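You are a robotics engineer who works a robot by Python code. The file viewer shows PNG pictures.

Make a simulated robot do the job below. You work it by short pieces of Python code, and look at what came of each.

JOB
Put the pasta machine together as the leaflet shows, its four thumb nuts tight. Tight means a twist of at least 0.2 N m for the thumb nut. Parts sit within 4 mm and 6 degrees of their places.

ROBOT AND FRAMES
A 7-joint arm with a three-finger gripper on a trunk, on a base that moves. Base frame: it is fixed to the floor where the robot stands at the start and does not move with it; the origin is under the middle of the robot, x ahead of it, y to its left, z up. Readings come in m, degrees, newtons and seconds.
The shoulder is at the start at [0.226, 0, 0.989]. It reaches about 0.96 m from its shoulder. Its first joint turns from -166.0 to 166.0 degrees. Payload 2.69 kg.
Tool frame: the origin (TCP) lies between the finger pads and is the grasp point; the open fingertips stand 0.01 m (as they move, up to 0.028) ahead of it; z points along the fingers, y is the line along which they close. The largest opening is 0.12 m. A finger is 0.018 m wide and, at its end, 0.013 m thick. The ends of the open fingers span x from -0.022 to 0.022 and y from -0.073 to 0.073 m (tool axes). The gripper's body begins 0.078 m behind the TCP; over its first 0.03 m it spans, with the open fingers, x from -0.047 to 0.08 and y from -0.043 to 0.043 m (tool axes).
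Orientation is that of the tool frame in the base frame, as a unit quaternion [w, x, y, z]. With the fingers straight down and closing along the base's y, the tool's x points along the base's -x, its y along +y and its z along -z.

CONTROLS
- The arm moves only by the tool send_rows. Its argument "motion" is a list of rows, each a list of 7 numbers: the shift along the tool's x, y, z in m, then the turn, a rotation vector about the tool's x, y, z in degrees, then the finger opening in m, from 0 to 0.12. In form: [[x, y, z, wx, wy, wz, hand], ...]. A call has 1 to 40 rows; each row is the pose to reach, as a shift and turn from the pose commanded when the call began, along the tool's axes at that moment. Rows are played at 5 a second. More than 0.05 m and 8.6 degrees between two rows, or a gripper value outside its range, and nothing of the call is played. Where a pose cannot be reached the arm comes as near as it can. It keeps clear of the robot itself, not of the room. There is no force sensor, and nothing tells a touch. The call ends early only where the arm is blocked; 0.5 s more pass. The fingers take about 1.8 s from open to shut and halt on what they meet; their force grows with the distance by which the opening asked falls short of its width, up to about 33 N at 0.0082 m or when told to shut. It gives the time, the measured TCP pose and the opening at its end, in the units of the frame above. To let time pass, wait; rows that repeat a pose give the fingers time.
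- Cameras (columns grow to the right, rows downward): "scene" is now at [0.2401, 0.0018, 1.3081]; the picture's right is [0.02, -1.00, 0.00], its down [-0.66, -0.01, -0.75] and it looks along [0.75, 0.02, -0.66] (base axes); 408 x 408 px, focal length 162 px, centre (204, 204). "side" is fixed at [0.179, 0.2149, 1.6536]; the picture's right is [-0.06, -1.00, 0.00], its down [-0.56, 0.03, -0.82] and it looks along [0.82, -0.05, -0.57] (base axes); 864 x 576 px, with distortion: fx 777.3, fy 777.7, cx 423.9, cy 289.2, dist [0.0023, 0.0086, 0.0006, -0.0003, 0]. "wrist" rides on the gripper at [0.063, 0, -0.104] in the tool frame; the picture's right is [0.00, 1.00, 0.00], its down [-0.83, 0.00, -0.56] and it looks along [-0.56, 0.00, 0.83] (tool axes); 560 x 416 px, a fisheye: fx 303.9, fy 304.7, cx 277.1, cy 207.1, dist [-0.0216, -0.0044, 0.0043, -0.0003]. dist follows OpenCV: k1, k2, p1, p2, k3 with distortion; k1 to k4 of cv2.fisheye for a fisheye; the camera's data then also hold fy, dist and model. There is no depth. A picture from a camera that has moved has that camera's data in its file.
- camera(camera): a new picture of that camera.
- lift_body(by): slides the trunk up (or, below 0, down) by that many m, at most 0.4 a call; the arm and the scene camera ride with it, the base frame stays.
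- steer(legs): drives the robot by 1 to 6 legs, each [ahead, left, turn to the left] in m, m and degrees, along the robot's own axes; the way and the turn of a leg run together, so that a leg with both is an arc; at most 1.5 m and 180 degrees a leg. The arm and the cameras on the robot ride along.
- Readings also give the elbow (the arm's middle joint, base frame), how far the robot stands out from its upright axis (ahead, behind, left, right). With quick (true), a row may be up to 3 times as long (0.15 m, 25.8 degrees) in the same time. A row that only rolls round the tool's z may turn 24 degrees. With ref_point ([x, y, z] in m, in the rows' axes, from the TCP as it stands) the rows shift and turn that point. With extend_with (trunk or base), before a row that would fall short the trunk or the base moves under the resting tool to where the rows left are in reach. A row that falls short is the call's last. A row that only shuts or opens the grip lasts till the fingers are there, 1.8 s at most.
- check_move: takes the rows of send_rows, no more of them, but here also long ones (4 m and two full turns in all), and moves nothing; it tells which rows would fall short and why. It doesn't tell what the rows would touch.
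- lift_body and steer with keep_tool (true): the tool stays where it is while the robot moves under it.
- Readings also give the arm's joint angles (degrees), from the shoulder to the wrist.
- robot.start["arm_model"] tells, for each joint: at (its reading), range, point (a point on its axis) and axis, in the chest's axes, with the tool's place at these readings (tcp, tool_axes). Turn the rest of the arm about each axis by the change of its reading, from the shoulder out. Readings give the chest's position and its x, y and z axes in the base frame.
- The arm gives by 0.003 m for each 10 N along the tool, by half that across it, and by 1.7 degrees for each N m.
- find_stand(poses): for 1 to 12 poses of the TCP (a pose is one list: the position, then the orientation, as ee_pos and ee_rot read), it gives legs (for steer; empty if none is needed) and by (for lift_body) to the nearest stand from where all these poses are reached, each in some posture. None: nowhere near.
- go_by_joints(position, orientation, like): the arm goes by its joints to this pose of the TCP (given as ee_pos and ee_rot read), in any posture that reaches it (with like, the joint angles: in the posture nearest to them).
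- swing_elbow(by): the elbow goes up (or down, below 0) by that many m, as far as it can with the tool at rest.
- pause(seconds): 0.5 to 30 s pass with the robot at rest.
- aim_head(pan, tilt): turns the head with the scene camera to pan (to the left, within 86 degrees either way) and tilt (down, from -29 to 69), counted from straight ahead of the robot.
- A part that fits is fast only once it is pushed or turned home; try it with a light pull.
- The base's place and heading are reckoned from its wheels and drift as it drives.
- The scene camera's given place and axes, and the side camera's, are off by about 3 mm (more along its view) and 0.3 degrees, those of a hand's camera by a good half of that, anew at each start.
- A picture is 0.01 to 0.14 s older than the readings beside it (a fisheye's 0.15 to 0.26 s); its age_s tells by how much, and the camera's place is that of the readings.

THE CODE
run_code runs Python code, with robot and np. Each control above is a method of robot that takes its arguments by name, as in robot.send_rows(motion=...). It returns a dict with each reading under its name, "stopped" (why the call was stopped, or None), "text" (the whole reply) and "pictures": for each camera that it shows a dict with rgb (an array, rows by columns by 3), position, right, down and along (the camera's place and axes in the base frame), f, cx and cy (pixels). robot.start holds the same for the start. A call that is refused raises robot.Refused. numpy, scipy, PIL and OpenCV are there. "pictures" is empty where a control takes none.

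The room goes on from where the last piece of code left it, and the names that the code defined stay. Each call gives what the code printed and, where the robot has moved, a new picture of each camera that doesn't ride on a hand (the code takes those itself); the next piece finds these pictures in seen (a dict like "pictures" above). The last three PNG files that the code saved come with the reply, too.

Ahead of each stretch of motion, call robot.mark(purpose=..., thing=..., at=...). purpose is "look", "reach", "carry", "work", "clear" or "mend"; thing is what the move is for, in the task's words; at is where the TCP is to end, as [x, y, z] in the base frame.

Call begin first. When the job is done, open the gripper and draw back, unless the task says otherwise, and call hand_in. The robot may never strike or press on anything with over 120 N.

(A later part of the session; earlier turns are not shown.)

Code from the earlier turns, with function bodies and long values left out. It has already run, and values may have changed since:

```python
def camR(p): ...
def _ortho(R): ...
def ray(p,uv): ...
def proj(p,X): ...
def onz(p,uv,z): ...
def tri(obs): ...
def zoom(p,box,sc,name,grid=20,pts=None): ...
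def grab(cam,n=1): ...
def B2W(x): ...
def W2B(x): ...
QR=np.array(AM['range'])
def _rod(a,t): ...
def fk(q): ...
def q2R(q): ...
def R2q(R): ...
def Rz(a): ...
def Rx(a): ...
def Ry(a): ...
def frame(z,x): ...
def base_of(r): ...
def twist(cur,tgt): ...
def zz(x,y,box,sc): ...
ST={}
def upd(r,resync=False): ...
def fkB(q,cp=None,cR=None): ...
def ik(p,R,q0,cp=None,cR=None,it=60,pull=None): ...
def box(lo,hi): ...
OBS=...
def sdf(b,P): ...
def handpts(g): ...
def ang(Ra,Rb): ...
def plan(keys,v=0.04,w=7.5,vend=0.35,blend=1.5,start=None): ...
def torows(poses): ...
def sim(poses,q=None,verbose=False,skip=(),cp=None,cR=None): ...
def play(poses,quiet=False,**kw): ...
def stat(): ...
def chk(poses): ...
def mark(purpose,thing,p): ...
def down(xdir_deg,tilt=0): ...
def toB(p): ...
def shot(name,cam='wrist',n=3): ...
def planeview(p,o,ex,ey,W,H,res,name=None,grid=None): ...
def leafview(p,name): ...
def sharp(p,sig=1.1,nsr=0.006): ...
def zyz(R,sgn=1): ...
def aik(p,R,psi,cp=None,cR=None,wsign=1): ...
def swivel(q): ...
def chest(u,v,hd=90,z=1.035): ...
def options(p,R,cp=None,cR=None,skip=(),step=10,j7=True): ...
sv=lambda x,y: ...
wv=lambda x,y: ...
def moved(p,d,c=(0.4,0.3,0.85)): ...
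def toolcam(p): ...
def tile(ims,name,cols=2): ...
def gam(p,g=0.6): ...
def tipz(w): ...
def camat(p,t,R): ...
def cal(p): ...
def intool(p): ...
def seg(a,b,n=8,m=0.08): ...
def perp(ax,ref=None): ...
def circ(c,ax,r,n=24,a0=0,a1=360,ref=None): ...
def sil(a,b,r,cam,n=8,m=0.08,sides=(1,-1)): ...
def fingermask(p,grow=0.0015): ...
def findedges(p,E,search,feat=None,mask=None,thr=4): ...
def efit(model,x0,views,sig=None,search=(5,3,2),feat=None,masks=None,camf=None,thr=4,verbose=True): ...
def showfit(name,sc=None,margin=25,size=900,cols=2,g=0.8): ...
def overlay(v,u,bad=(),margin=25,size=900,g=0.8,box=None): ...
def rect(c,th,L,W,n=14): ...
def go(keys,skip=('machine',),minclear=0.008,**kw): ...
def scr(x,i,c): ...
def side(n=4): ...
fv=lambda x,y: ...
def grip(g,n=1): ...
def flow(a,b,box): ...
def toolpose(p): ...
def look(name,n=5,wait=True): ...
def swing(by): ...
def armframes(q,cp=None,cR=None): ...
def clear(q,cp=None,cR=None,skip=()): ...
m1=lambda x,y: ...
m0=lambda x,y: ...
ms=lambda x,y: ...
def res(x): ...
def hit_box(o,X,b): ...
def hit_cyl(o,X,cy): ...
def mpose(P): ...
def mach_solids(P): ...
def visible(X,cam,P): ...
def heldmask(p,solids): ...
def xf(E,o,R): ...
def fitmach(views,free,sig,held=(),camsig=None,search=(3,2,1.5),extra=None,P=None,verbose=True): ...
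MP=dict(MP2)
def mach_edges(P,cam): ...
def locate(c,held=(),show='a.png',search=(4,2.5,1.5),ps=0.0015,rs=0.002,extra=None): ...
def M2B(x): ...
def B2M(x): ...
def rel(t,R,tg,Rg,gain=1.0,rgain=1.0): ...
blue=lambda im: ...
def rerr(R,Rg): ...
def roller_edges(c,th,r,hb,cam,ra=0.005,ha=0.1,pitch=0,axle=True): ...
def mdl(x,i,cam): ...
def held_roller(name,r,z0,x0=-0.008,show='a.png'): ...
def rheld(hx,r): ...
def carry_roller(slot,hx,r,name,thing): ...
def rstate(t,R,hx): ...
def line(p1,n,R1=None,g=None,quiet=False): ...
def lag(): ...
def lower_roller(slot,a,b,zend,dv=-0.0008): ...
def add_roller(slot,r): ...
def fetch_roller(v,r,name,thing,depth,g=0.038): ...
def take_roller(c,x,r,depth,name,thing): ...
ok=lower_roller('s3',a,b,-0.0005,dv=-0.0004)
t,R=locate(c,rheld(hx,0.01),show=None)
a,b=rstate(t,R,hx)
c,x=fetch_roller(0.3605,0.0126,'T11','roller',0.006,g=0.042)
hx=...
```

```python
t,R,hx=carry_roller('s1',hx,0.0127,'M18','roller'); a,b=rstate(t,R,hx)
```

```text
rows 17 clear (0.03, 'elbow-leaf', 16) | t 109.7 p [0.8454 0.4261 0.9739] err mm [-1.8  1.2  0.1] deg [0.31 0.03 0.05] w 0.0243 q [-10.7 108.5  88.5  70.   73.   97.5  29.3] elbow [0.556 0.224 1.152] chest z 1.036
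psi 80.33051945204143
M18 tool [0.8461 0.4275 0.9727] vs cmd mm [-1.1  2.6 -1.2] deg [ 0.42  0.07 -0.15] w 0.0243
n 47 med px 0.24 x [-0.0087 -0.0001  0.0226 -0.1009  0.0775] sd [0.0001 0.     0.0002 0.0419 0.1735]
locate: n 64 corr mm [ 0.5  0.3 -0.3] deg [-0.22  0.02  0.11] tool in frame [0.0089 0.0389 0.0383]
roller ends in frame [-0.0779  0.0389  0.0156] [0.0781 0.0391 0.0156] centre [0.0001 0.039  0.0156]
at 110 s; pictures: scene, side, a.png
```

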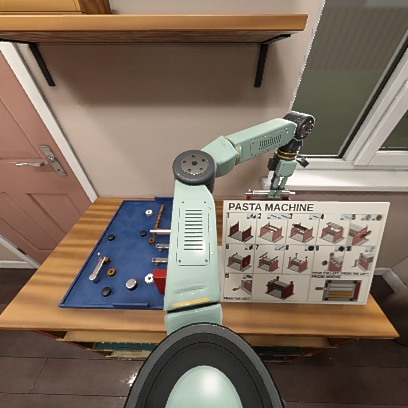

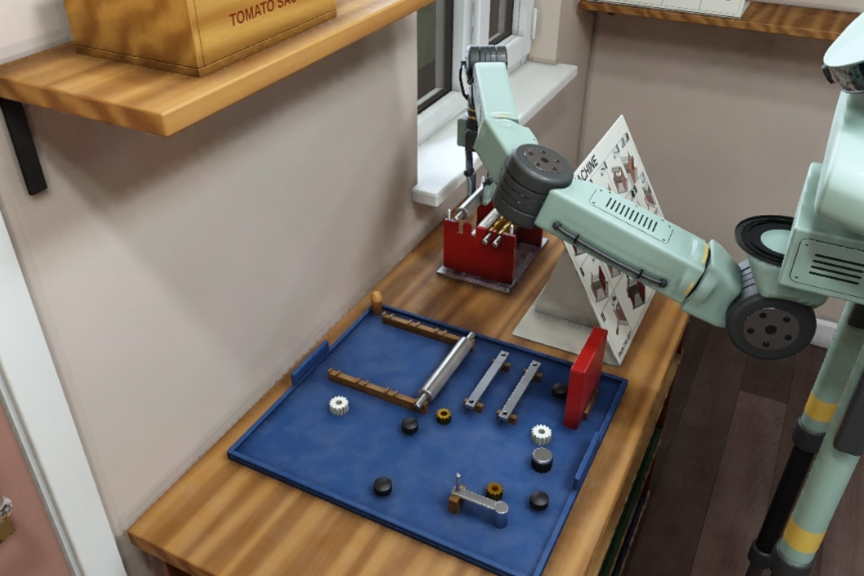

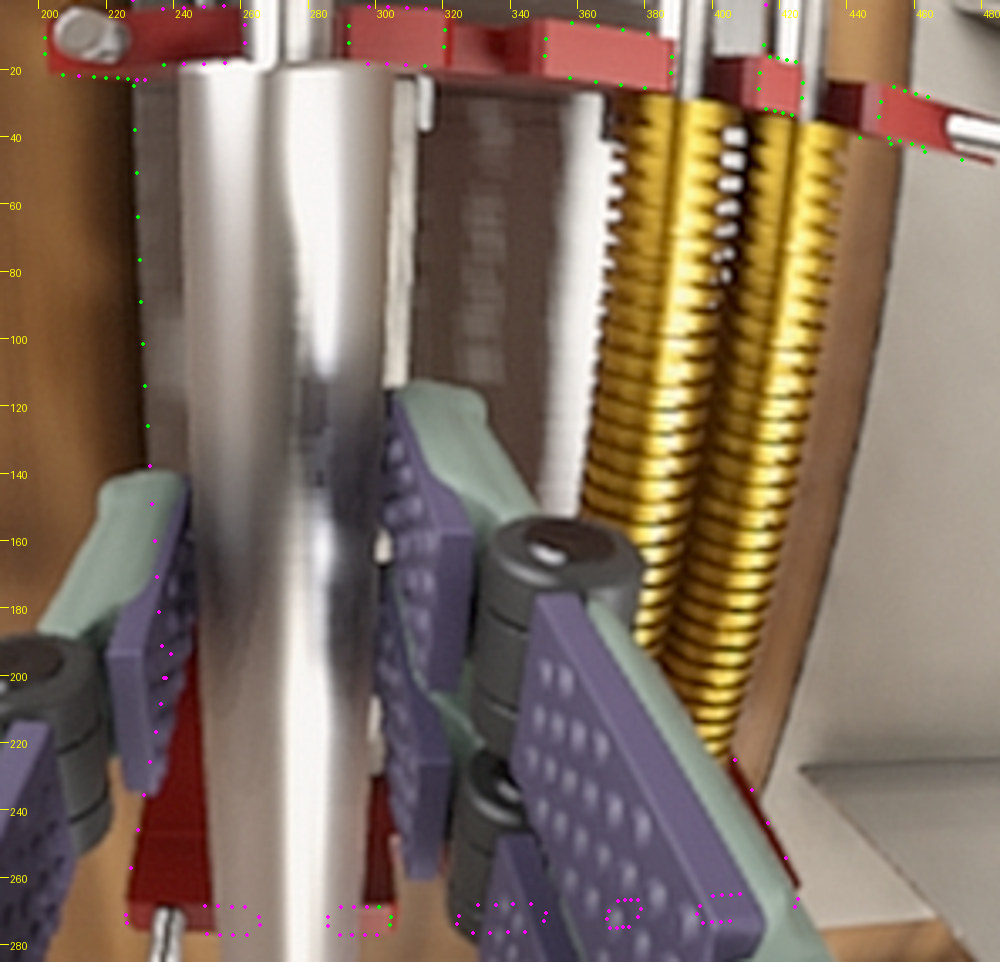

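```python
ok=lower_roller('s1',a,b,-0.0165,dv=-0.0003)
c=look('M19',wait=False); t,R=locate(c,rheld(hx,0.0127),show='b.png'); a,b=rstate(t,R,hx)
if ok and (a[2]+b[2])/2<-0.0145:
    mark('clear','roller',[0.846,0.426,0.99])
    line(ST['pc'],1,g=0.037,quiet=True); add_roller('s1',0.0127)
    c,x=fetch_roller(0.3082,0.0126,'T13','roller',0.0045,g=0.042)
```

```text
t 111.5 p [0.8473 0.4263 0.9613] err mm [0.2 2.8 1.1] deg [0.28 0.14 0.1 ] w 0.0243 q [-11.1 107.7  89.   71.3  73.5  96.4  28.6] elbow [0.55  0.224 1.144] chest z 1.036
t 112.8 p [0.8464 0.4255 0.9417] err mm [-0.7  2.  -0. ] deg [0.28 0.14 0.1 ] w 0.0243 q [-11.6 106.3  89.8  73.   74.5  94.8  28. ] elbow [0.546 0.228 1.138] chest z 1.036
M19 tool [0.846  0.4259 0.9421] vs cmd mm [-1.   2.4  0.4] deg [ 0.35  0.14 -0.  ] w 0.0243
locate: n 78 corr mm [-0.   0.6 -1.5] deg [-0.21 -0.02  0.04] tool in frame [0.0084 0.0375 0.0064]
roller ends in frame [-0.0784  0.0375 -0.0161] [ 0.0776  0.0377 -0.0163] centre [-0.0004  0.0376 -0.0162]
rows 16 clear (0.027, 'elbow-leaf', 0) | t 116.8 p [0.4712 0.3115 0.9112] err mm [ 1.5  3.3 -0.8] deg [0.11 0.03 0.02] w 0.0419 q [-72.4 100.4  79.9 113.   76.4  95.   47.8] elbow [0.255 0.019 1.108] chest z 1.036
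T13 tool [0.4714 0.3111 0.9114] vs cmd mm [ 1.7  2.9 -0.6] deg [ 0.11 -0.04 -0.13] w 0.0419
n 45 med px 0.14 x [ 0.4619  0.3099 -0.1609] sd [0.0001 0.     0.0611]
at 117 s; pictures: scene, side, b.png, a.png
```

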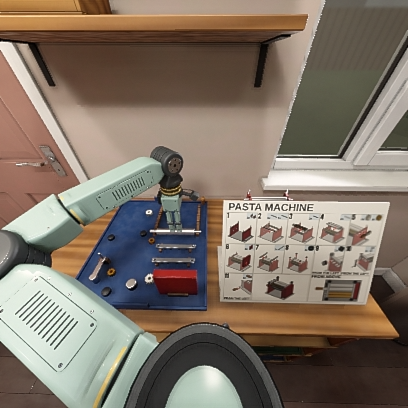

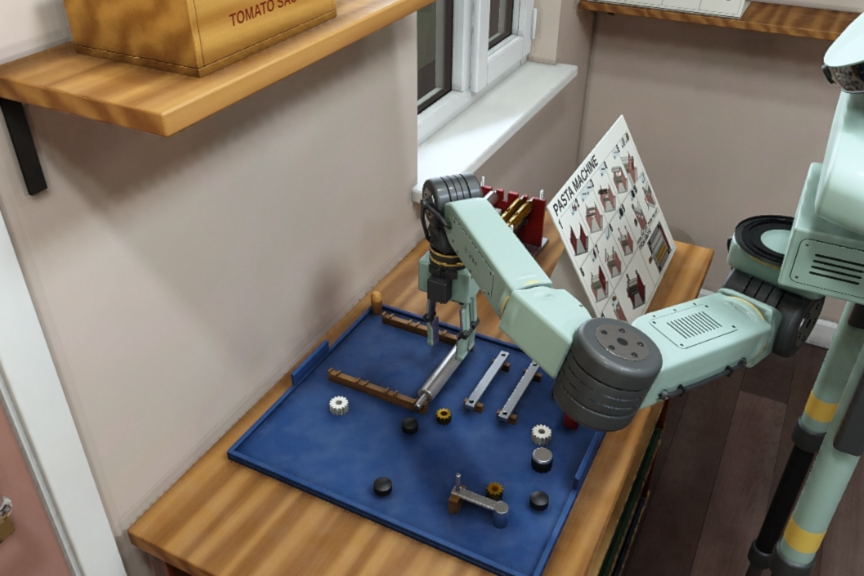

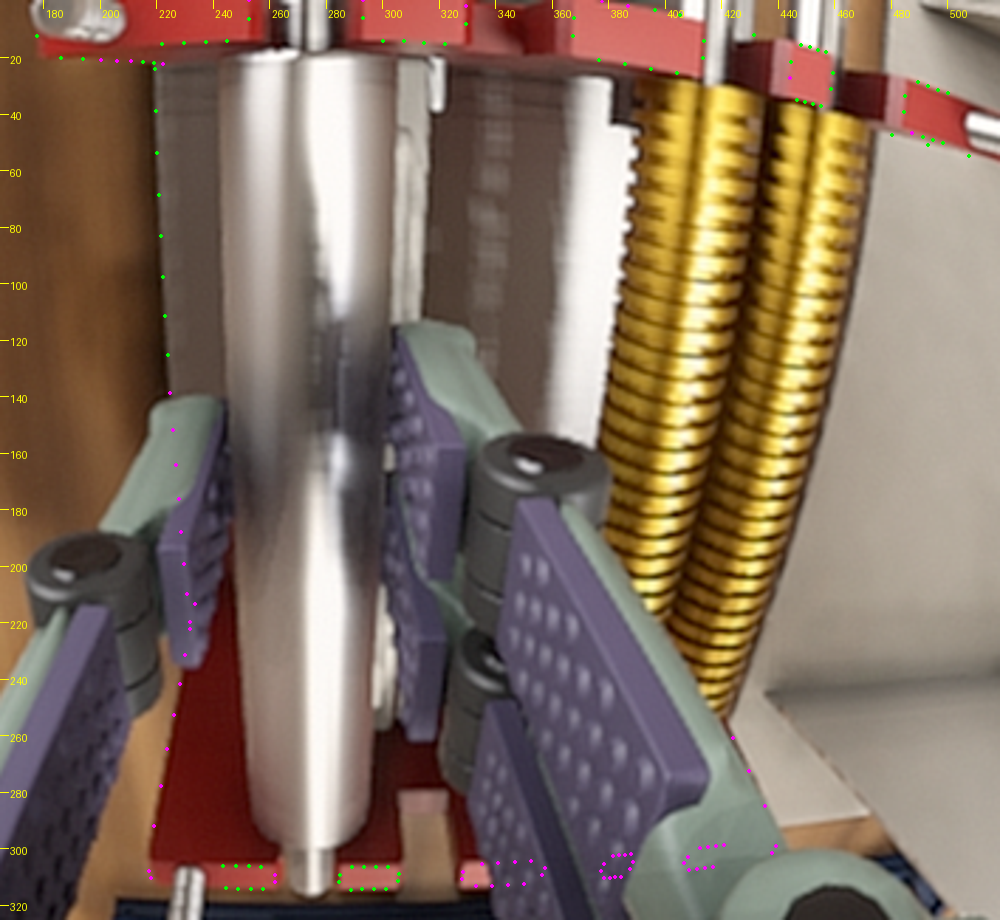

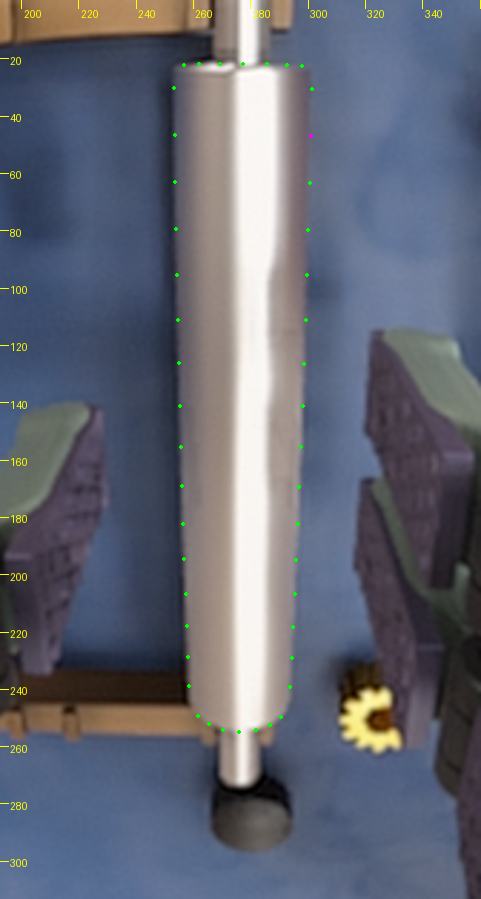

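```python
hx=take_roller(c,x,0.0127,0.005,'T14','roller'); hx0=hx.copy()
if abs(ST['w']-0.0245)<0.001:
    t,R,hx=carry_roller('s2',hx,0.0127,'M20','roller'); hx[1]=0; hx[3]=-0.08; a,b=rstate(t,R,hx)
```

```text
rows 5 clear (0.093, 'hand-leaf', 0) | t 118.8 p [0.4671 0.3095 0.8714] err mm [-1.2  2.5  1.3] deg [ 0.05 -0.02  0.14] w 0.0372 q [-72.8  97.6  84.2 114.6  80.6  92.   47.6] elbow [0.253 0.021 1.088] chest z 1.036
t 119.5 p [0.4671 0.3094 0.8713] err mm [-1.1  2.4  1.2] deg [ 0.05 -0.02  0.14] w 0.0243 q [-72.8  97.6  84.2 114.6  80.6  92.   47.6] elbow [0.253 0.021 1.088] chest z 1.036
T14 tool [0.4676 0.3097 0.8708] vs cmd mm [-0.6  2.7  0.7] deg [0.15 0.07 0.03] w 0.0243
n 47 med px 0.2 x [-0.0071 -0.0001  0.0225 -0.0078 -0.1565] sd [0.0001 0.     0.0002 0.0401 0.1698]
rows 17 clear (0.045, 'fore-leaf', 16) | t 123.4 p [0.8449 0.4009 0.9747] err mm [-0.7  2.1  0.9] deg [0.2  0.   0.16] w 0.0243 q [-13.4 109.7  87.8  76.8  71.1  96.3  25.1] elbow [0.536 0.219 1.161] chest z 1.036
psi 79.11383067856413
M20 tool [0.8459 0.4011 0.9747] vs cmd mm [0.3 2.4 0.9] deg [0.23 0.04 0.  ] w 0.0243
n 48 med px 0.16 x [-0.007  -0.      0.0217  0.0149  0.3819] sd [0.0001 0.     0.0002 0.0392 0.1588]
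locate: n 59 corr mm [-0.4  0.5 -0.8] deg [-0.13 -0.02  0.01] tool in frame [0.0079 0.0127 0.0398]
roller ends in frame [-0.0772  0.0125  0.0176] [0.0788 0.0128 0.0186] centre [0.0008 0.0126 0.0181]
at 124 s; pictures: scene, side, a.png
```

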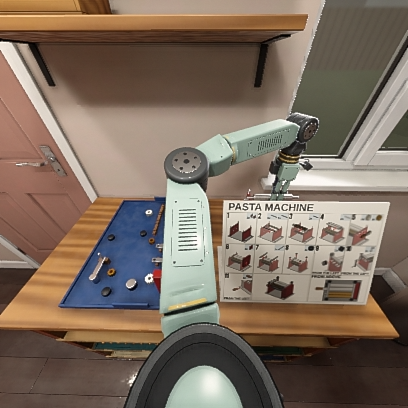

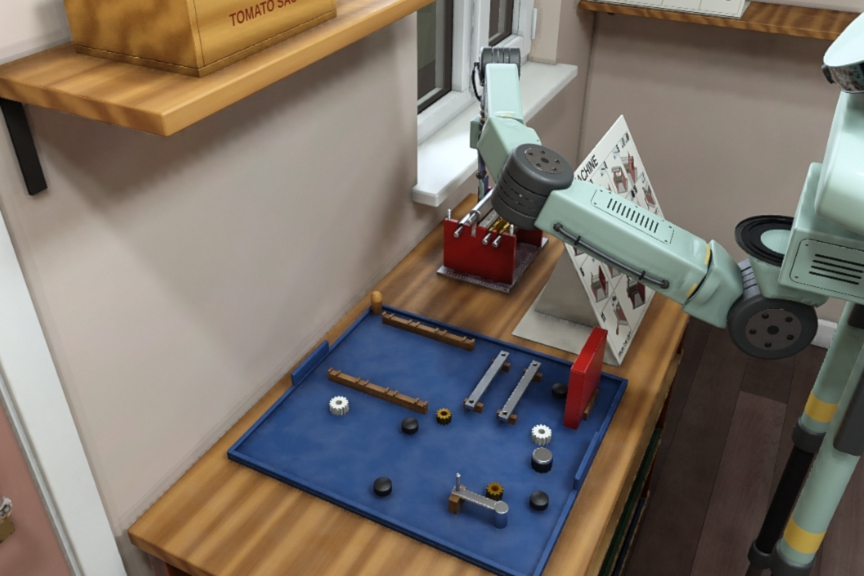

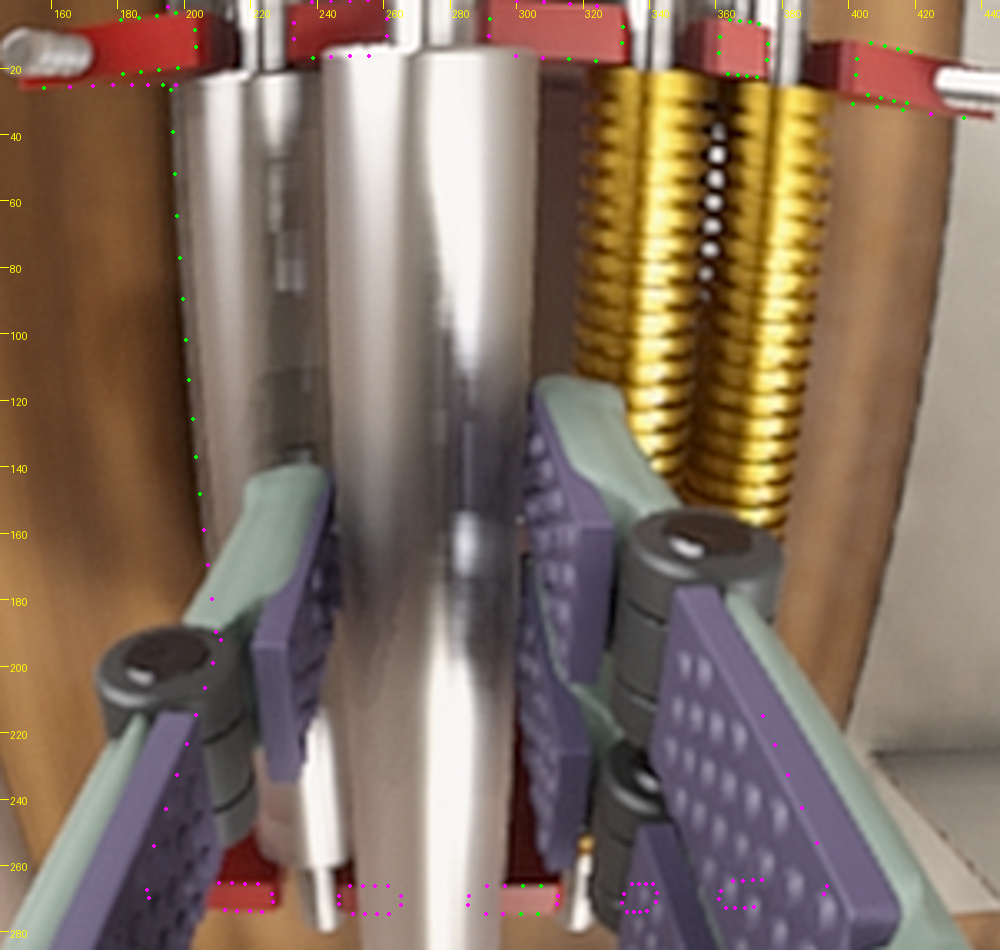

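```python
hx[4]=0; a,b=rstate(t,R,hx)
ok=lower_roller('s2',a,b,0.002,dv=-0.0002)
c=look('M21'); t,R=locate(c,rheld(hx,0.0127),show=None); a,b=rstate(t,R,hx)
if ok and abs(a[1]-MP['s2'])<0.0013 and abs(b[1]-MP['s2'])<0.0013 and a[2]<0.0045:
    mark('clear','roller',[0.845,0.40,1.0])
    play([(ST['pc'],ST['Rc'],0.032)],quiet=True); add_roller('s2',0.0127)
    go([(ST['pc']+[0,0,0.025],None,0.045),([0.845,0.40,1.0],None,0.05)],v=0.03)
    c=look('M22'); zoom(gam(sharp(c,1.0,0.015),0.8),(120,0,440,300),3.3,'a.png',10)
    S7=side(3); zoom(S7,(425,165,565,305),6,'b.png',10)
```

```text
roller ends in frame [-0.0772  0.0125  0.0181] [0.0788 0.0128 0.018 ] centre [0.0008 0.0126 0.0181]
t 125.0 p [0.8444 0.3994 0.9596] err mm [-0.4  1.7  1.8] deg [ 0.2  -0.    0.11] w 0.0243 q [-14.  108.6  88.5  78.5  71.9  94.9  24.5] elbow [0.532 0.223 1.155] chest z 1.036
M21 tool [0.8448 0.4    0.9586] vs cmd mm [-0.   2.3  0.9] deg [0.26 0.05 0.08] w 0.0243
locate: n 43 corr mm [-0.2  0.4 -0.3] deg [ 0.01  0.04 -0.02] tool in frame [0.0069 0.0115 0.0242]
roller ends in frame [-0.0782  0.0115  0.0026] [0.0778 0.0117 0.0024] centre [-0.0002  0.0116  0.0025]
rows 5 clear (0.04, 'fore-leaf', 0) | t 127.5 p [0.8436 0.4011 1.0009] err mm [-1.4  1.1  0.9] deg [ 0.34 -0.08  0.22] w 0.0499 q [-12.8 111.5  86.7  74.4  70.   98.6  26.1] elbow [0.542 0.216 1.169] chest z 1.036
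M22 tool [0.8447 0.4019 1.0004] vs cmd mm [-0.3  1.9  0.4] deg [0.41 0.07 0.17] w 0.0499
at 128 s; pictures: scene, side, a.png, b.png
```

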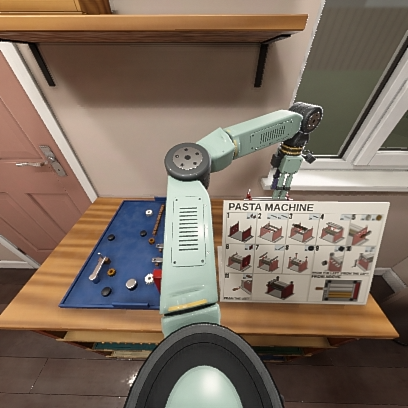

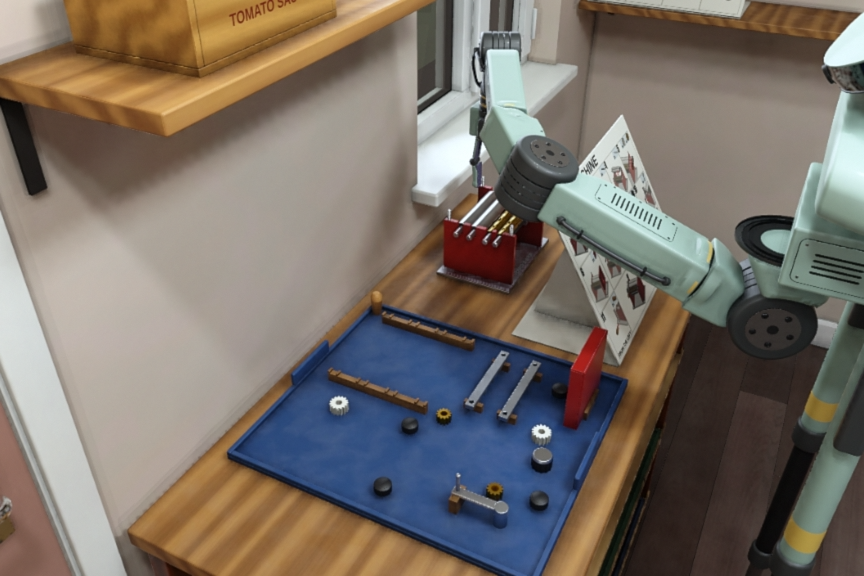

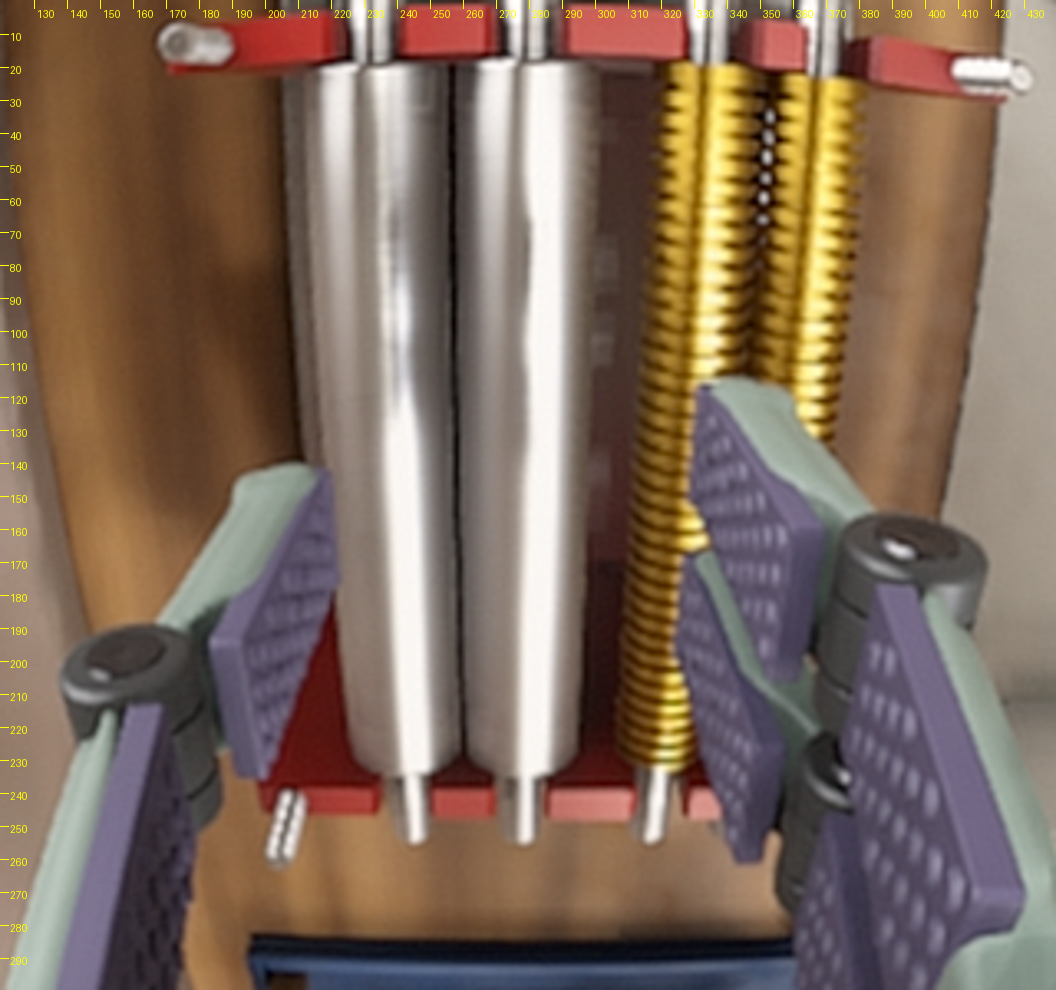

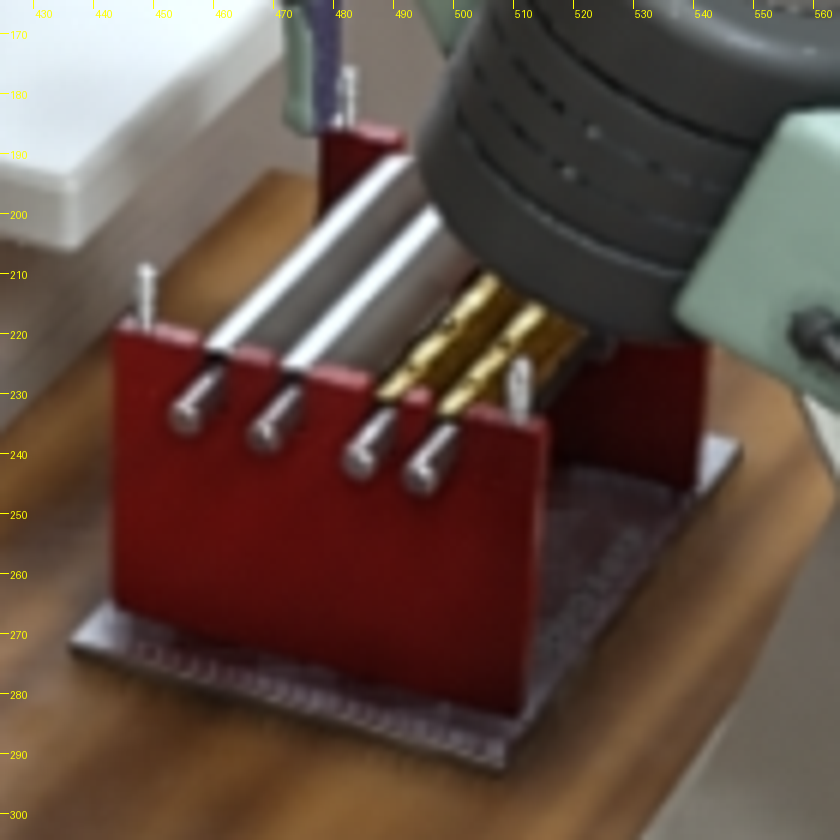

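```python
OBS['leafback']=box([0.685,0.15,0.82],[0.985,0.25,0.95]); OBS['machine']=box([0.755,0.317,0.82],[0.92,0.461,0.955])
def Rgear(roll=9): return Rx(roll)@frame([-1,0,0],[0,-1,0])
print(Rgear())
for ub in (0.95,1.3,1.38,1.45):
    cp,cR=chest(ub,-0.345,z=1.036); print('stand',ub)
    for s_ in ('s1','s4'):
        p=M2B([0.115,MP[s_],-0.017])
        for ws,psi,cl,q in options(p,Rgear(),cp,cR,skip=('machine',),step=15):
            if cl[0]>0.0 and abs(psi)<100 and ((psi>=0)==(ub>1)): print('  ',s_,ws,psi,cl,q.round(0))
```

```text
[[ 0.      0.     -1.    ]
 [-0.9877 -0.1564  0.    ]
 [-0.1564  0.9877  0.    ]]
stand 0.95
   s1 1 -85 (0.028, 'wrist-sill') [  62.   84. -101.   77.    0.   75.  159.]
   s1 1 -70 (0.028, 'wrist-sill') [  59.   93. -113.   77.   14.   76.  149.]
   s1 1 -55 (0.028, 'wrist-sill') [  55.  101. -125.   77.   28.   79.  140.]
   s1 1 -40 (0.028, 'wrist-sill') [  48.  108. -138.   77.   41.   84.  132.]
   s1 -1 -55 (0.028, 'wrist-sill') [  55.  101. -125.   77. -152.  -79.  -40.]
   s1 -1 -40 (0.028, 'wrist-sill') [  48.  108. -138.   77. -139.  -84.  -48.]
   s4 1 -85 (0.04, 'hand-bench') [  74.   85. -103.   95.   -1.   69.  158.]
   s4 1 -70 (0.04, 'hand-bench') [  71.   96. -113.   95.   13.   70.  146.]
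   s4 1 -55 (0.04, 'hand-bench') [  66.  105. -124.   95.   27.   74.  135.]
   s4 1 -40 (0.04, 'hand-bench') [  58.  114. -137.   95.   39.   80.  126.]
   s4 -1 -55 (0.04, 'hand-bench') [  66.  105. -124.   95. -153.  -74.  -45.]
   s4 -1 -40 (0.04, 'hand-bench') [  58.  114. -137.   95. -141.  -80.  -54.]
stand 1.3
   s1 1 35 (0.028, 'wrist-sill') [-37. 114. 142.  87. 126. 106. 124.]
   s1 1 50 (0.001, 'fore-leaf') [-45. 106. 129.  87. 139. 113. 132.]
   s1 -1 35 (0.028, 'wrist-sill') [ -37.  114.  142.   87.  -54. -106.  -56.]
   s1 -1 50 (0.001, 'fore-leaf') [ -45.  106.  129.   87.  -41. -113.  -48.]
   s4 1 35 (0.03, 'fore-leaf') [-45. 119. 141. 105. 126. 110. 115.]
   s4 -1 35 (0.03, 'fore-leaf') [ -45.  119.  141.  105.  -54. -110.  -65.]
stand 1.38
   s1 1 35 (0.028, 'wrist-sill') [-43. 112. 143.  82. 132.  98. 128.]
   s1 1 50 (0.028, 'wrist-sill') [-51. 105. 129.  82. 145. 105. 135.]
   s1 1 65 (0.026, 'fore-leaf') [-56.  97. 117.  82. 159. 109. 144.]
   s1 -1 35 (0.028, 'wrist-sill') [-43. 112. 143.  82. -48. -98. -52.]
   s1 -1 50 (0.028, 'wrist-sill') [ -51.  105.  129.   82.  -35. -105.  -45.]
   s1 -1 65 (0.026, 'fore-leaf') [ -56.   97.  117.   82.  -21. -109.  -36.]
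   s1 -1 80 (0.013, 'fore-leaf') [ -59.   88.  105.   82.   -6. -112.  -25.]
   s1 -1 95 (0.006, 'elbow-leaf') [ -61.   78.   94.   82.    9. -111.  -15.]
   s4 1 35 (0.04, 'hand-bench') [-52. 117. 141.  99. 133. 103. 120.]
   s4 1 50 (0.039, 'fore-leaf') [-61. 109. 128.  99. 146. 110. 129.]
   s4 -1 35 (0.04, 'hand-bench') [ -52.  117.  141.   99.  -47. -103.  -60.]
   s4 -1 50 (0.039, 'fore-leaf') [ -61.  109.  128.   99.  -34. -110.  -51.]
stand 1.45
   s1 1 35 (0.028, 'wrist-sill') [-47. 109. 143.  74. 136.  91. 131.]
   s1 1 50 (0.028, 'wrist-sill') [-54. 103. 129.  74. 149.  96. 139.]
   s1 1 65 (0.028, 'wrist-sill') [-59.  96. 117.  74. 162. 100. 147.]
   s1 -1 35 (0.028, 'wrist-sill') [-47. 109. 143.  74. -44. -91. -49.]
   s1 -1 50 (0.028, 'wrist-sill') [-54. 103. 129.  74. -31. -96. -41.]
   s1 -1 65 (0.028, 'wrist-sill') [ -59.   96.  117.   74.  -18. -100.  -33.]
   s1 -1 80 (0.028, 'wrist-sill') [ -62.   87.  105.   74.   -4. -102.  -24.]
   s1 -1 95 (0.028, 'wrist-sill') [ -63.   78.   93.   74.    9. -101.  -15.]
   s4 1 35 (0.04, 'hand-bench') [-56. 115. 142.  92. 139.  95. 124.]
   s4 1 50 (0.04, 'hand-bench') [-65. 108. 128.  92. 151. 102. 133.]
   s4 1 65 (0.04, 'hand-bench') [-71.  99. 117.  92. 164. 106. 143.]
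   s4 -1 35 (0.04, 'hand-bench') [-56. 115. 142.  92. -41. -95. -56.]
   s4 -1 50 (0.04, 'hand-bench') [ -65.  108.  128.   92.  -29. -102.  -47.]
   s4 -1 65 (0.04, 'hand-bench') [ -71.   99.  117.   92.  -16. -106.  -37.]
   s4 -1 80 (0.04, 'hand-bench') [ -75.   88.  106.   92.   -3. -108.  -26.]
   s4 -1 95 (0.04, 'hand-bench') [ -77.   78.   96.   92.   11. -107.  -14.]
at 128 s; pictures: none, as the robot has not moved
```

```python
def Rgear(roll=9): return Rx(roll)@frame([-1,0,0],[0,-1,0])
cpG,cRG=chest(1.47,-0.345,z=1.036)
for z in (1.2,1.17,1.1,1.0,0.917):
    for v_ in (0.348,0.39,0.427):
        print(z,v_,[(psi,int(cl[0]*1000),q[[1,2,4,5,6]].round(0).astype(int).tolist()) for ws,psi,cl,q in options([0.98,v_,z],Rgear(),cpG,cRG,skip=('machine',),step=13) if ws==1 and psi>0])
mark('reach','white gear',[0.320,0.4236,0.859])
go([([0.70,0.41,1.0],down(0),None),([0.40,0.42,0.97],down(-25),None),([0.320,0.4236,0.925],down(-30),0.048),([0.320,0.4236,0.898],None,None,0.6)])
c=look('G1'); zoom(gam(sharp(c,1.0,0.015),0.8),(190,60,370,220),6,'a.png',10)
```

```text
1.2 0.348 [(65, 86, [120, 95, 149, 102, 166]), (117, 86, [84, 59, -163, 106, -157]), (130, 78, [77, 49, -152, 103, -148])]
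1.2 0.39 [(65, 116, [118, 98, 150, 100, 168]), (117, 88, [86, 59, -162, 103, -159]), (130, 85, [79, 49, -151, 100, -151])]
1.2 0.427 [(65, 84, [117, 101, 151, 97, 169]), (117, 84, [87, 59, -161, 100, -161]), (130, 84, [81, 48, -150, 97, -154])]
1.17 0.348 [(65, 66, [118, 97, 151, 103, 164]), (117, 66, [81, 61, -162, 106, -159]), (130, 66, [74, 51, -151, 103, -150])]
1.17 0.39 [(65, 101, [116, 100, 151, 101, 165]), (117, 83, [83, 61, -161, 104, -160]), (130, 82, [76, 50, -150, 100, -152])]
1.17 0.427 [(52, 84, [122, 114, 141, 94, 160]), (65, 84, [115, 103, 152, 98, 167]), (117, 84, [85, 61, -160, 100, -162]), (130, 84, [78, 50, -149, 97, -155])]
1.1 0.348 [(52, 47, [122, 112, 144, 100, 149]), (65, 47, [113, 102, 154, 105, 157]), (117, 47, [75, 66, -159, 106, -163]), (130, 47, [67, 56, -148, 102, -155])]
1.1 0.39 [(52, 87, [120, 115, 143, 98, 151]), (65, 87, [112, 104, 154, 103, 159]), (117, 77, [77, 65, -158, 104, -165]), (130, 76, [69, 55, -147, 100, -157])]
1.1 0.427 [(52, 84, [118, 118, 143, 96, 153]), (65, 84, [110, 106, 155, 100, 160]), (117, 81, [78, 65, -158, 101, -167]), (130, 84, [72, 53, -146, 97, -160])]
1.0 0.348 [(39, 64, [122, 132, 138, 96, 132]), (52, 64, [114, 120, 148, 102, 140]), (65, 64, [106, 110, 159, 106, 149]), (117, 42, [68, 74, -154, 105, -171]), (130, 36, [59, 64, -143, 100, -163])]
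1.0 0.39 [(39, 69, [119, 134, 137, 95, 135]), (52, 69, [112, 122, 148, 100, 143]), (65, 69, [104, 111, 159, 104, 151]), (130, 52, [61, 61, -143, 98, -165])]
1.0 0.427 [(39, 37, [116, 136, 136, 92, 139]), (52, 37, [110, 123, 147, 98, 145]), (65, 37, [103, 112, 158, 101, 152]), (130, 37, [63, 59, -143, 96, -168])]
0.917 0.348 [(39, 40, [114, 138, 141, 98, 126]), (52, 40, [107, 127, 152, 103, 134]), (65, 40, [99, 117, 163, 107, 143]), (130, 40, [53, 70, -140, 97, -171])]
0.917 0.39 [(39, 40, [111, 139, 140, 96, 129]), (52, 40, [105, 127, 151, 101, 137]), (65, 40, [97, 117, 162, 104, 145]), (104, 40, [72, 88, -162, 104, 171])]
0.917 0.427 [(39, 28, [108, 140, 139, 93, 133]), (52, 28, [102, 128, 150, 98, 139]), (65, 28, [96, 117, 162, 101, 147]), (104, 28, [73, 86, -162, 101, 170])]
rows 18 clear (0.053, 'elbow-leaf', 0) | t 132.1 p [0.3206 0.4247 0.8983] err mm [0.6 1.1 0.3] deg [ 0.   -0.23 -0.27] w 0.0492 q [-64.   97.3  84.5  75.8  84.   97.  107.6] elbow [0.273 0.07  1.082] chest z 1.036
G1 tool [0.3213 0.4253 0.8978] vs cmd mm [ 1.3  1.7 -0.2] deg [ 0.11 -0.17 -0.28] w 0.0492
at 133 s; pictures: scene, side, a.png
```

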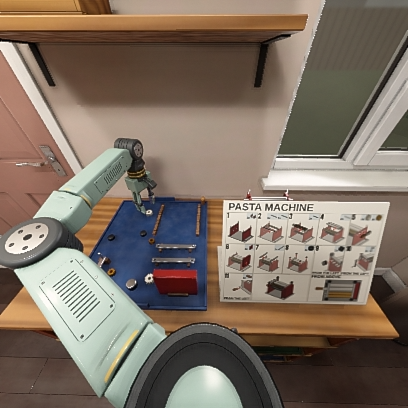

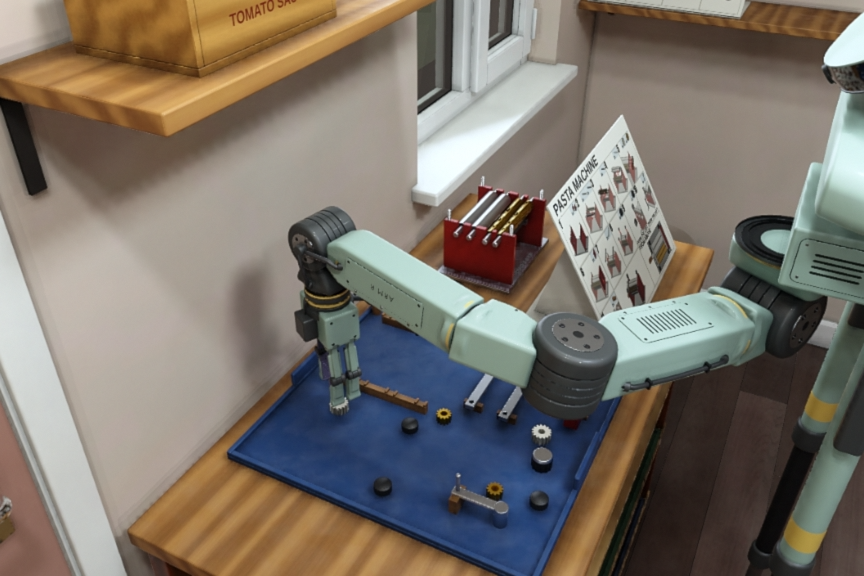

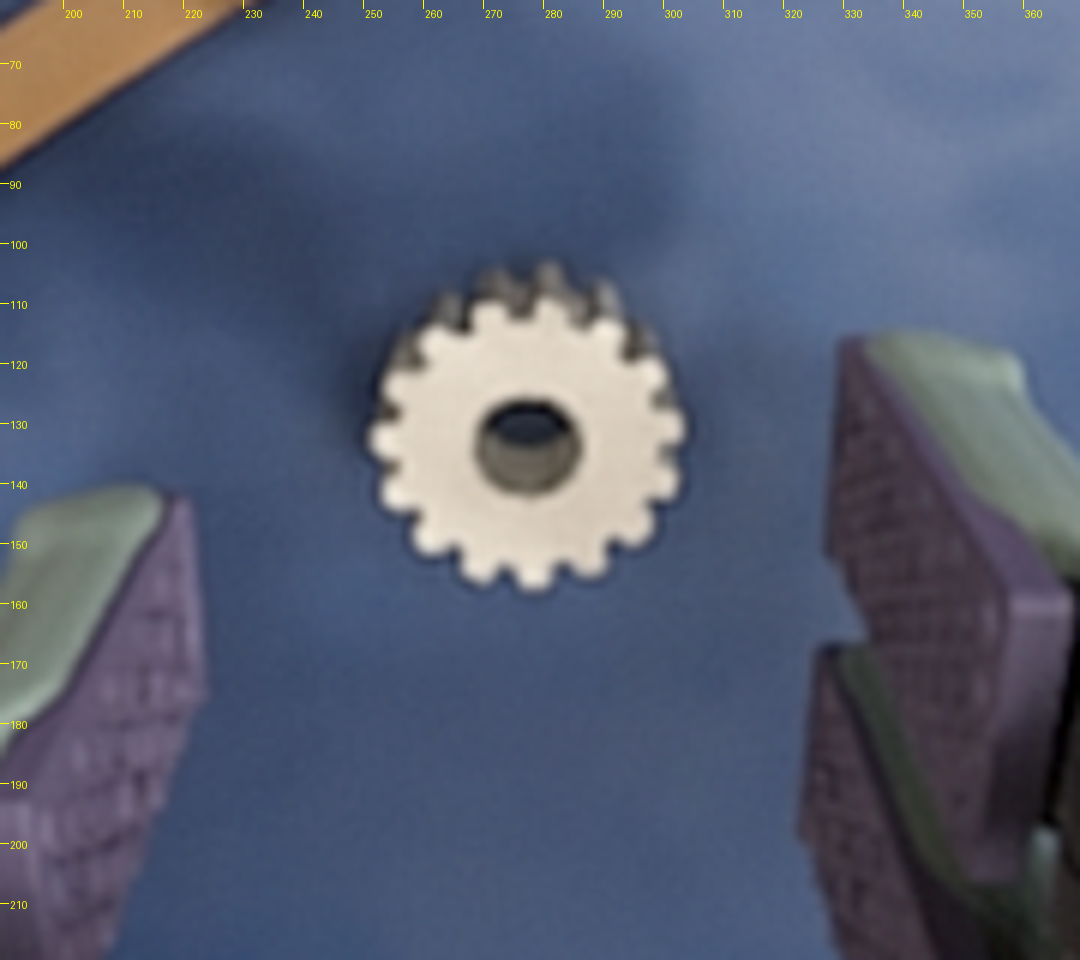

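```python
V=[cal('G1'),cal('T3c'),cal('T4'),cal('T7')]
x=efit(lambda x,i,c:circ([x[0],x[1],x[2]],[0,0,1],x[3],20),[0.3205,0.4236,0.841,0.005]+[0]*12,V,[.004,.004,.003,.001]+[.0003]*3+[.0008]*9,search=(5,3,1.5),camf=lambda x,i,v:moved(v,np.r_[x[4+3*i:7+3*i],0,0,0]),masks=[None]*4)
gx=x.copy(); cs=efit.last[2]
def gearpts(c_,ph,r=0.0147,n=16,h=0.015):
    a=np.radians(ph+np.arange(n)*360/n); P=np.c_[c_[0]+r*np.cos(a),c_[1]+r*np.sin(a),np.full(n,c_[2])]; return np.vstack([P,P-[0,0,h]])
tp=onz(cs[0],[zz(535,590,(190,60),6),zz(686,425,(190,60),6),zz(370,440,(190,60),6)],gx[2])-gx[:3]; print(np.linalg.norm(tp,axis=1),np.degrees(np.arctan2(tp[:,1],tp[:,0])))
ph=np.degrees(np.arctan2(tp[1,1],tp[1,0]))
tile([overlay(v,proj(v,np.vstack([gearpts(gx,ph),circ(gx[:3],[0,0,1],gx[3],16)[:,:3]])),size=600,margin=8) for v in cs[:3]],'a.png',3)
def margin(q): return np.min(np.minimum(q-QR[:,0],QR[:,1]-q))
for pitch in (0,20,40):
    for roll in (9,-15,-40):
        Rc_=Rx(roll)@frame([-np.cos(np.radians(pitch)),0,-np.sin(np.radians(pitch))],[0,-1,0])
        o=[(round(margin(q)),psi,int(cl[0]*1000),q.round(0).astype(int).tolist()) for ws,psi,cl,q in options([1.0,0.39,1.16],Rc_,cpG,cRG,step=5) if ws==1 and 0<psi<100]
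        print(pitch,roll,max(o) if o else None)
```

```text
n 80 med px 0.09 x [ 0.3219  0.4229  0.8404  0.005  -0.0001 -0.0001  0.      0.0001  0.0004 -0.      0.0004  0.0002 -0.0002  0.0001  0.0001  0.0002] sd [0.0003 0.0003 0.0006 0.     0.0003 0.0003 0.0003 0.0006 0.0003 0.0007 0.0006 0.0003 0.0007 0.0006 0.0003 0.0006]
[0.0146 0.0148 0.0147] [ 152.7241 -110.5882   56.5111]
0 9 (8, 65, 103, [-68, 116, 100, 86, 151, 104, 164])
0 -15 (4, 75, 106, [-69, 109, 92, 86, 160, 107, -166])
0 -40 (8, 70, 113, [-69, 113, 96, 86, 156, 105, -144])
20 9 (3, 65, 115, [-70, 121, 95, 81, 128, 96, 168])
20 -15 (8, 75, 104, [-64, 114, 90, 73, 139, 107, -163])
20 -40 (6, 65, 73, [-58, 118, 102, 66, 135, 109, -142])
40 9 None
40 -15 (6, 80, 86, [-57, 115, 88, 53, 125, 109, -154])
40 -40 (6, 55, 28, [-39, 118, 119, 30, 114, 108, -130])
at 133 s; pictures: a.png
```

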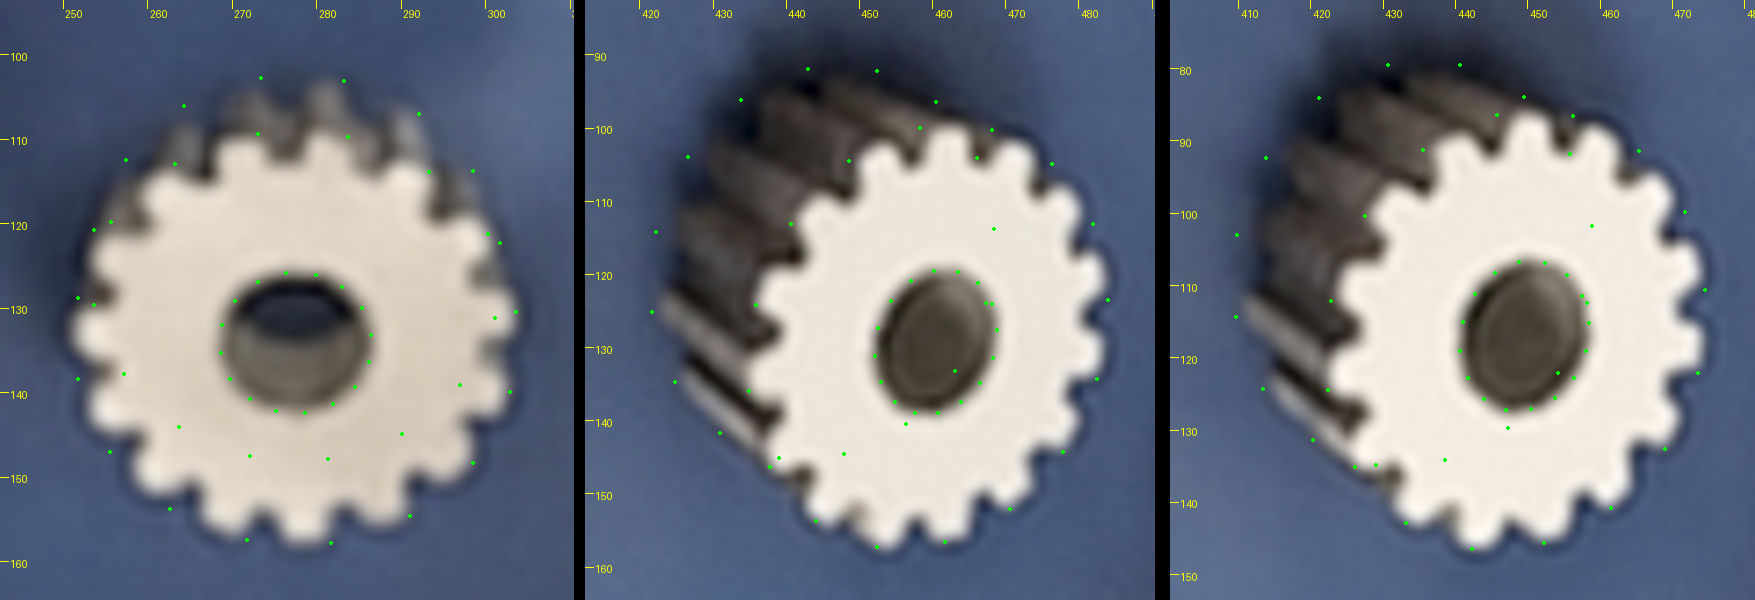

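```python
def find_gear(c,guess,z=0.8404,r=0.005,show='a.png'):
    x=efit(lambda x,i,cam:circ([x[0],x[1],z],[0,0,1],r,20),guess[:2],[c],[.005,.005],search=(6,3,1.5),masks=[None])
    if show: showfit(show,margin=40,size=600)
    return x
def take_at(c,xy,ztcp,g_pre,thing,Rg=None):
    tg=[xy[0],xy[1],ztcp]; mark('reach',thing,tg)
    p1,R1=rel(c['t'],c['Rt'],tg,c['Rt'] if Rg is None else Rg)
    go([(p1+[0,0,0.02],R1,None),(p1,R1,g_pre,0.6)],v=0.022,blend=1.0); grip(0.0)
def held_gear(name,z0=0.018,show='a.png',r=0.005):
    x=efit(lambda x,i,cam:circ([x[0],x[1],z0],[0,0,1],x[2],24),[0,0,r],[intool(name)],[.003,.003,.001],search=(6,3,1.5),masks=[None])
    if show: showfit(show,margin=50,size=800)
    return x
c=cal('G1'); x=find_gear(c,gx,show=None)
take_at(c,x,0.8586,0.041,'white gear')
c=look('G2'); hg=held_gear('G2',c['t'][2]-0.8404)
def Rhor(yaw,pitch,roll): return Rz(-yaw)@Ry(-pitch)@Rgear(roll)
res_=[]
for pitch in (0,10,20):
    for yaw in (0,15,30):
        for roll in (20,40):
            o=[(round(margin(q)),psi,int(cl[0]*1000),q.round(0).astype(int).tolist()) for ws,psi,cl,q in options([1.0,0.40,1.15],Rhor(yaw,pitch,roll),cpG,cRG,step=5) if ws==1 and 0<psi<100]
            if o: res_.append((max(o),yaw,pitch,roll))
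for r_ in sorted(res_)[-6:]: print(r_)
print(Rhor(15,10,20))
```

```text
n 20 med px 0.05 x [0.3221 0.423 ] sd [0.0001 0.0001]
rows 5 clear (0.083, 'hand-wall', 0) | t 133.9 p [0.3218 0.4234 0.8589] err mm [0.9 2.1 0.1] deg [ 0.   -0.23 -0.37] w 0.0421 q [-64.7  94.4  86.8  77.7  86.1  94.1 106.9] elbow [0.27  0.066 1.066] chest z 1.036
t 134.8 p [0.3218 0.4234 0.8576] err mm [ 0.9  2.1 -1.2] deg [ 0.   -0.23 -0.37] w 0.0239 q [-64.8  94.4  86.8  77.9  86.1  94.  106.8] elbow [0.273 0.063 1.064] chest z 1.036
G2 tool [0.3217 0.4237 0.8578] vs cmd mm [ 0.9  2.4 -1. ] deg [ 0.01 -0.19 -0.32] w 0.0239
n 24 med px 0.06 x [0.0002 0.0003 0.0052] sd [0.0001 0.0001 0.    ]
((10, 80, 103, [-66, 111, 86, 77, 142, 105, 144]), 0, 20, 40)
((12, 75, 96, [-78, 112, 88, 94, 148, 92, 160]), 15, 10, 20)
((13, 80, 93, [-77, 108, 84, 94, 151, 94, 144]), 15, 10, 40)
((15, 80, 76, [-87, 109, 82, 102, 149, 77, 146]), 30, 10, 40)
((16, 85, 87, [-86, 108, 77, 97, 138, 80, 155]), 30, 20, 40)
((17, 90, 103, [-75, 104, 76, 89, 147, 97, 153]), 15, 20, 40)
[[-0.1858 -0.2461 -0.9513]
 [-0.923  -0.2881  0.2549]
 [-0.3368  0.9254 -0.1736]]
at 135 s; pictures: scene, side, a.png
```

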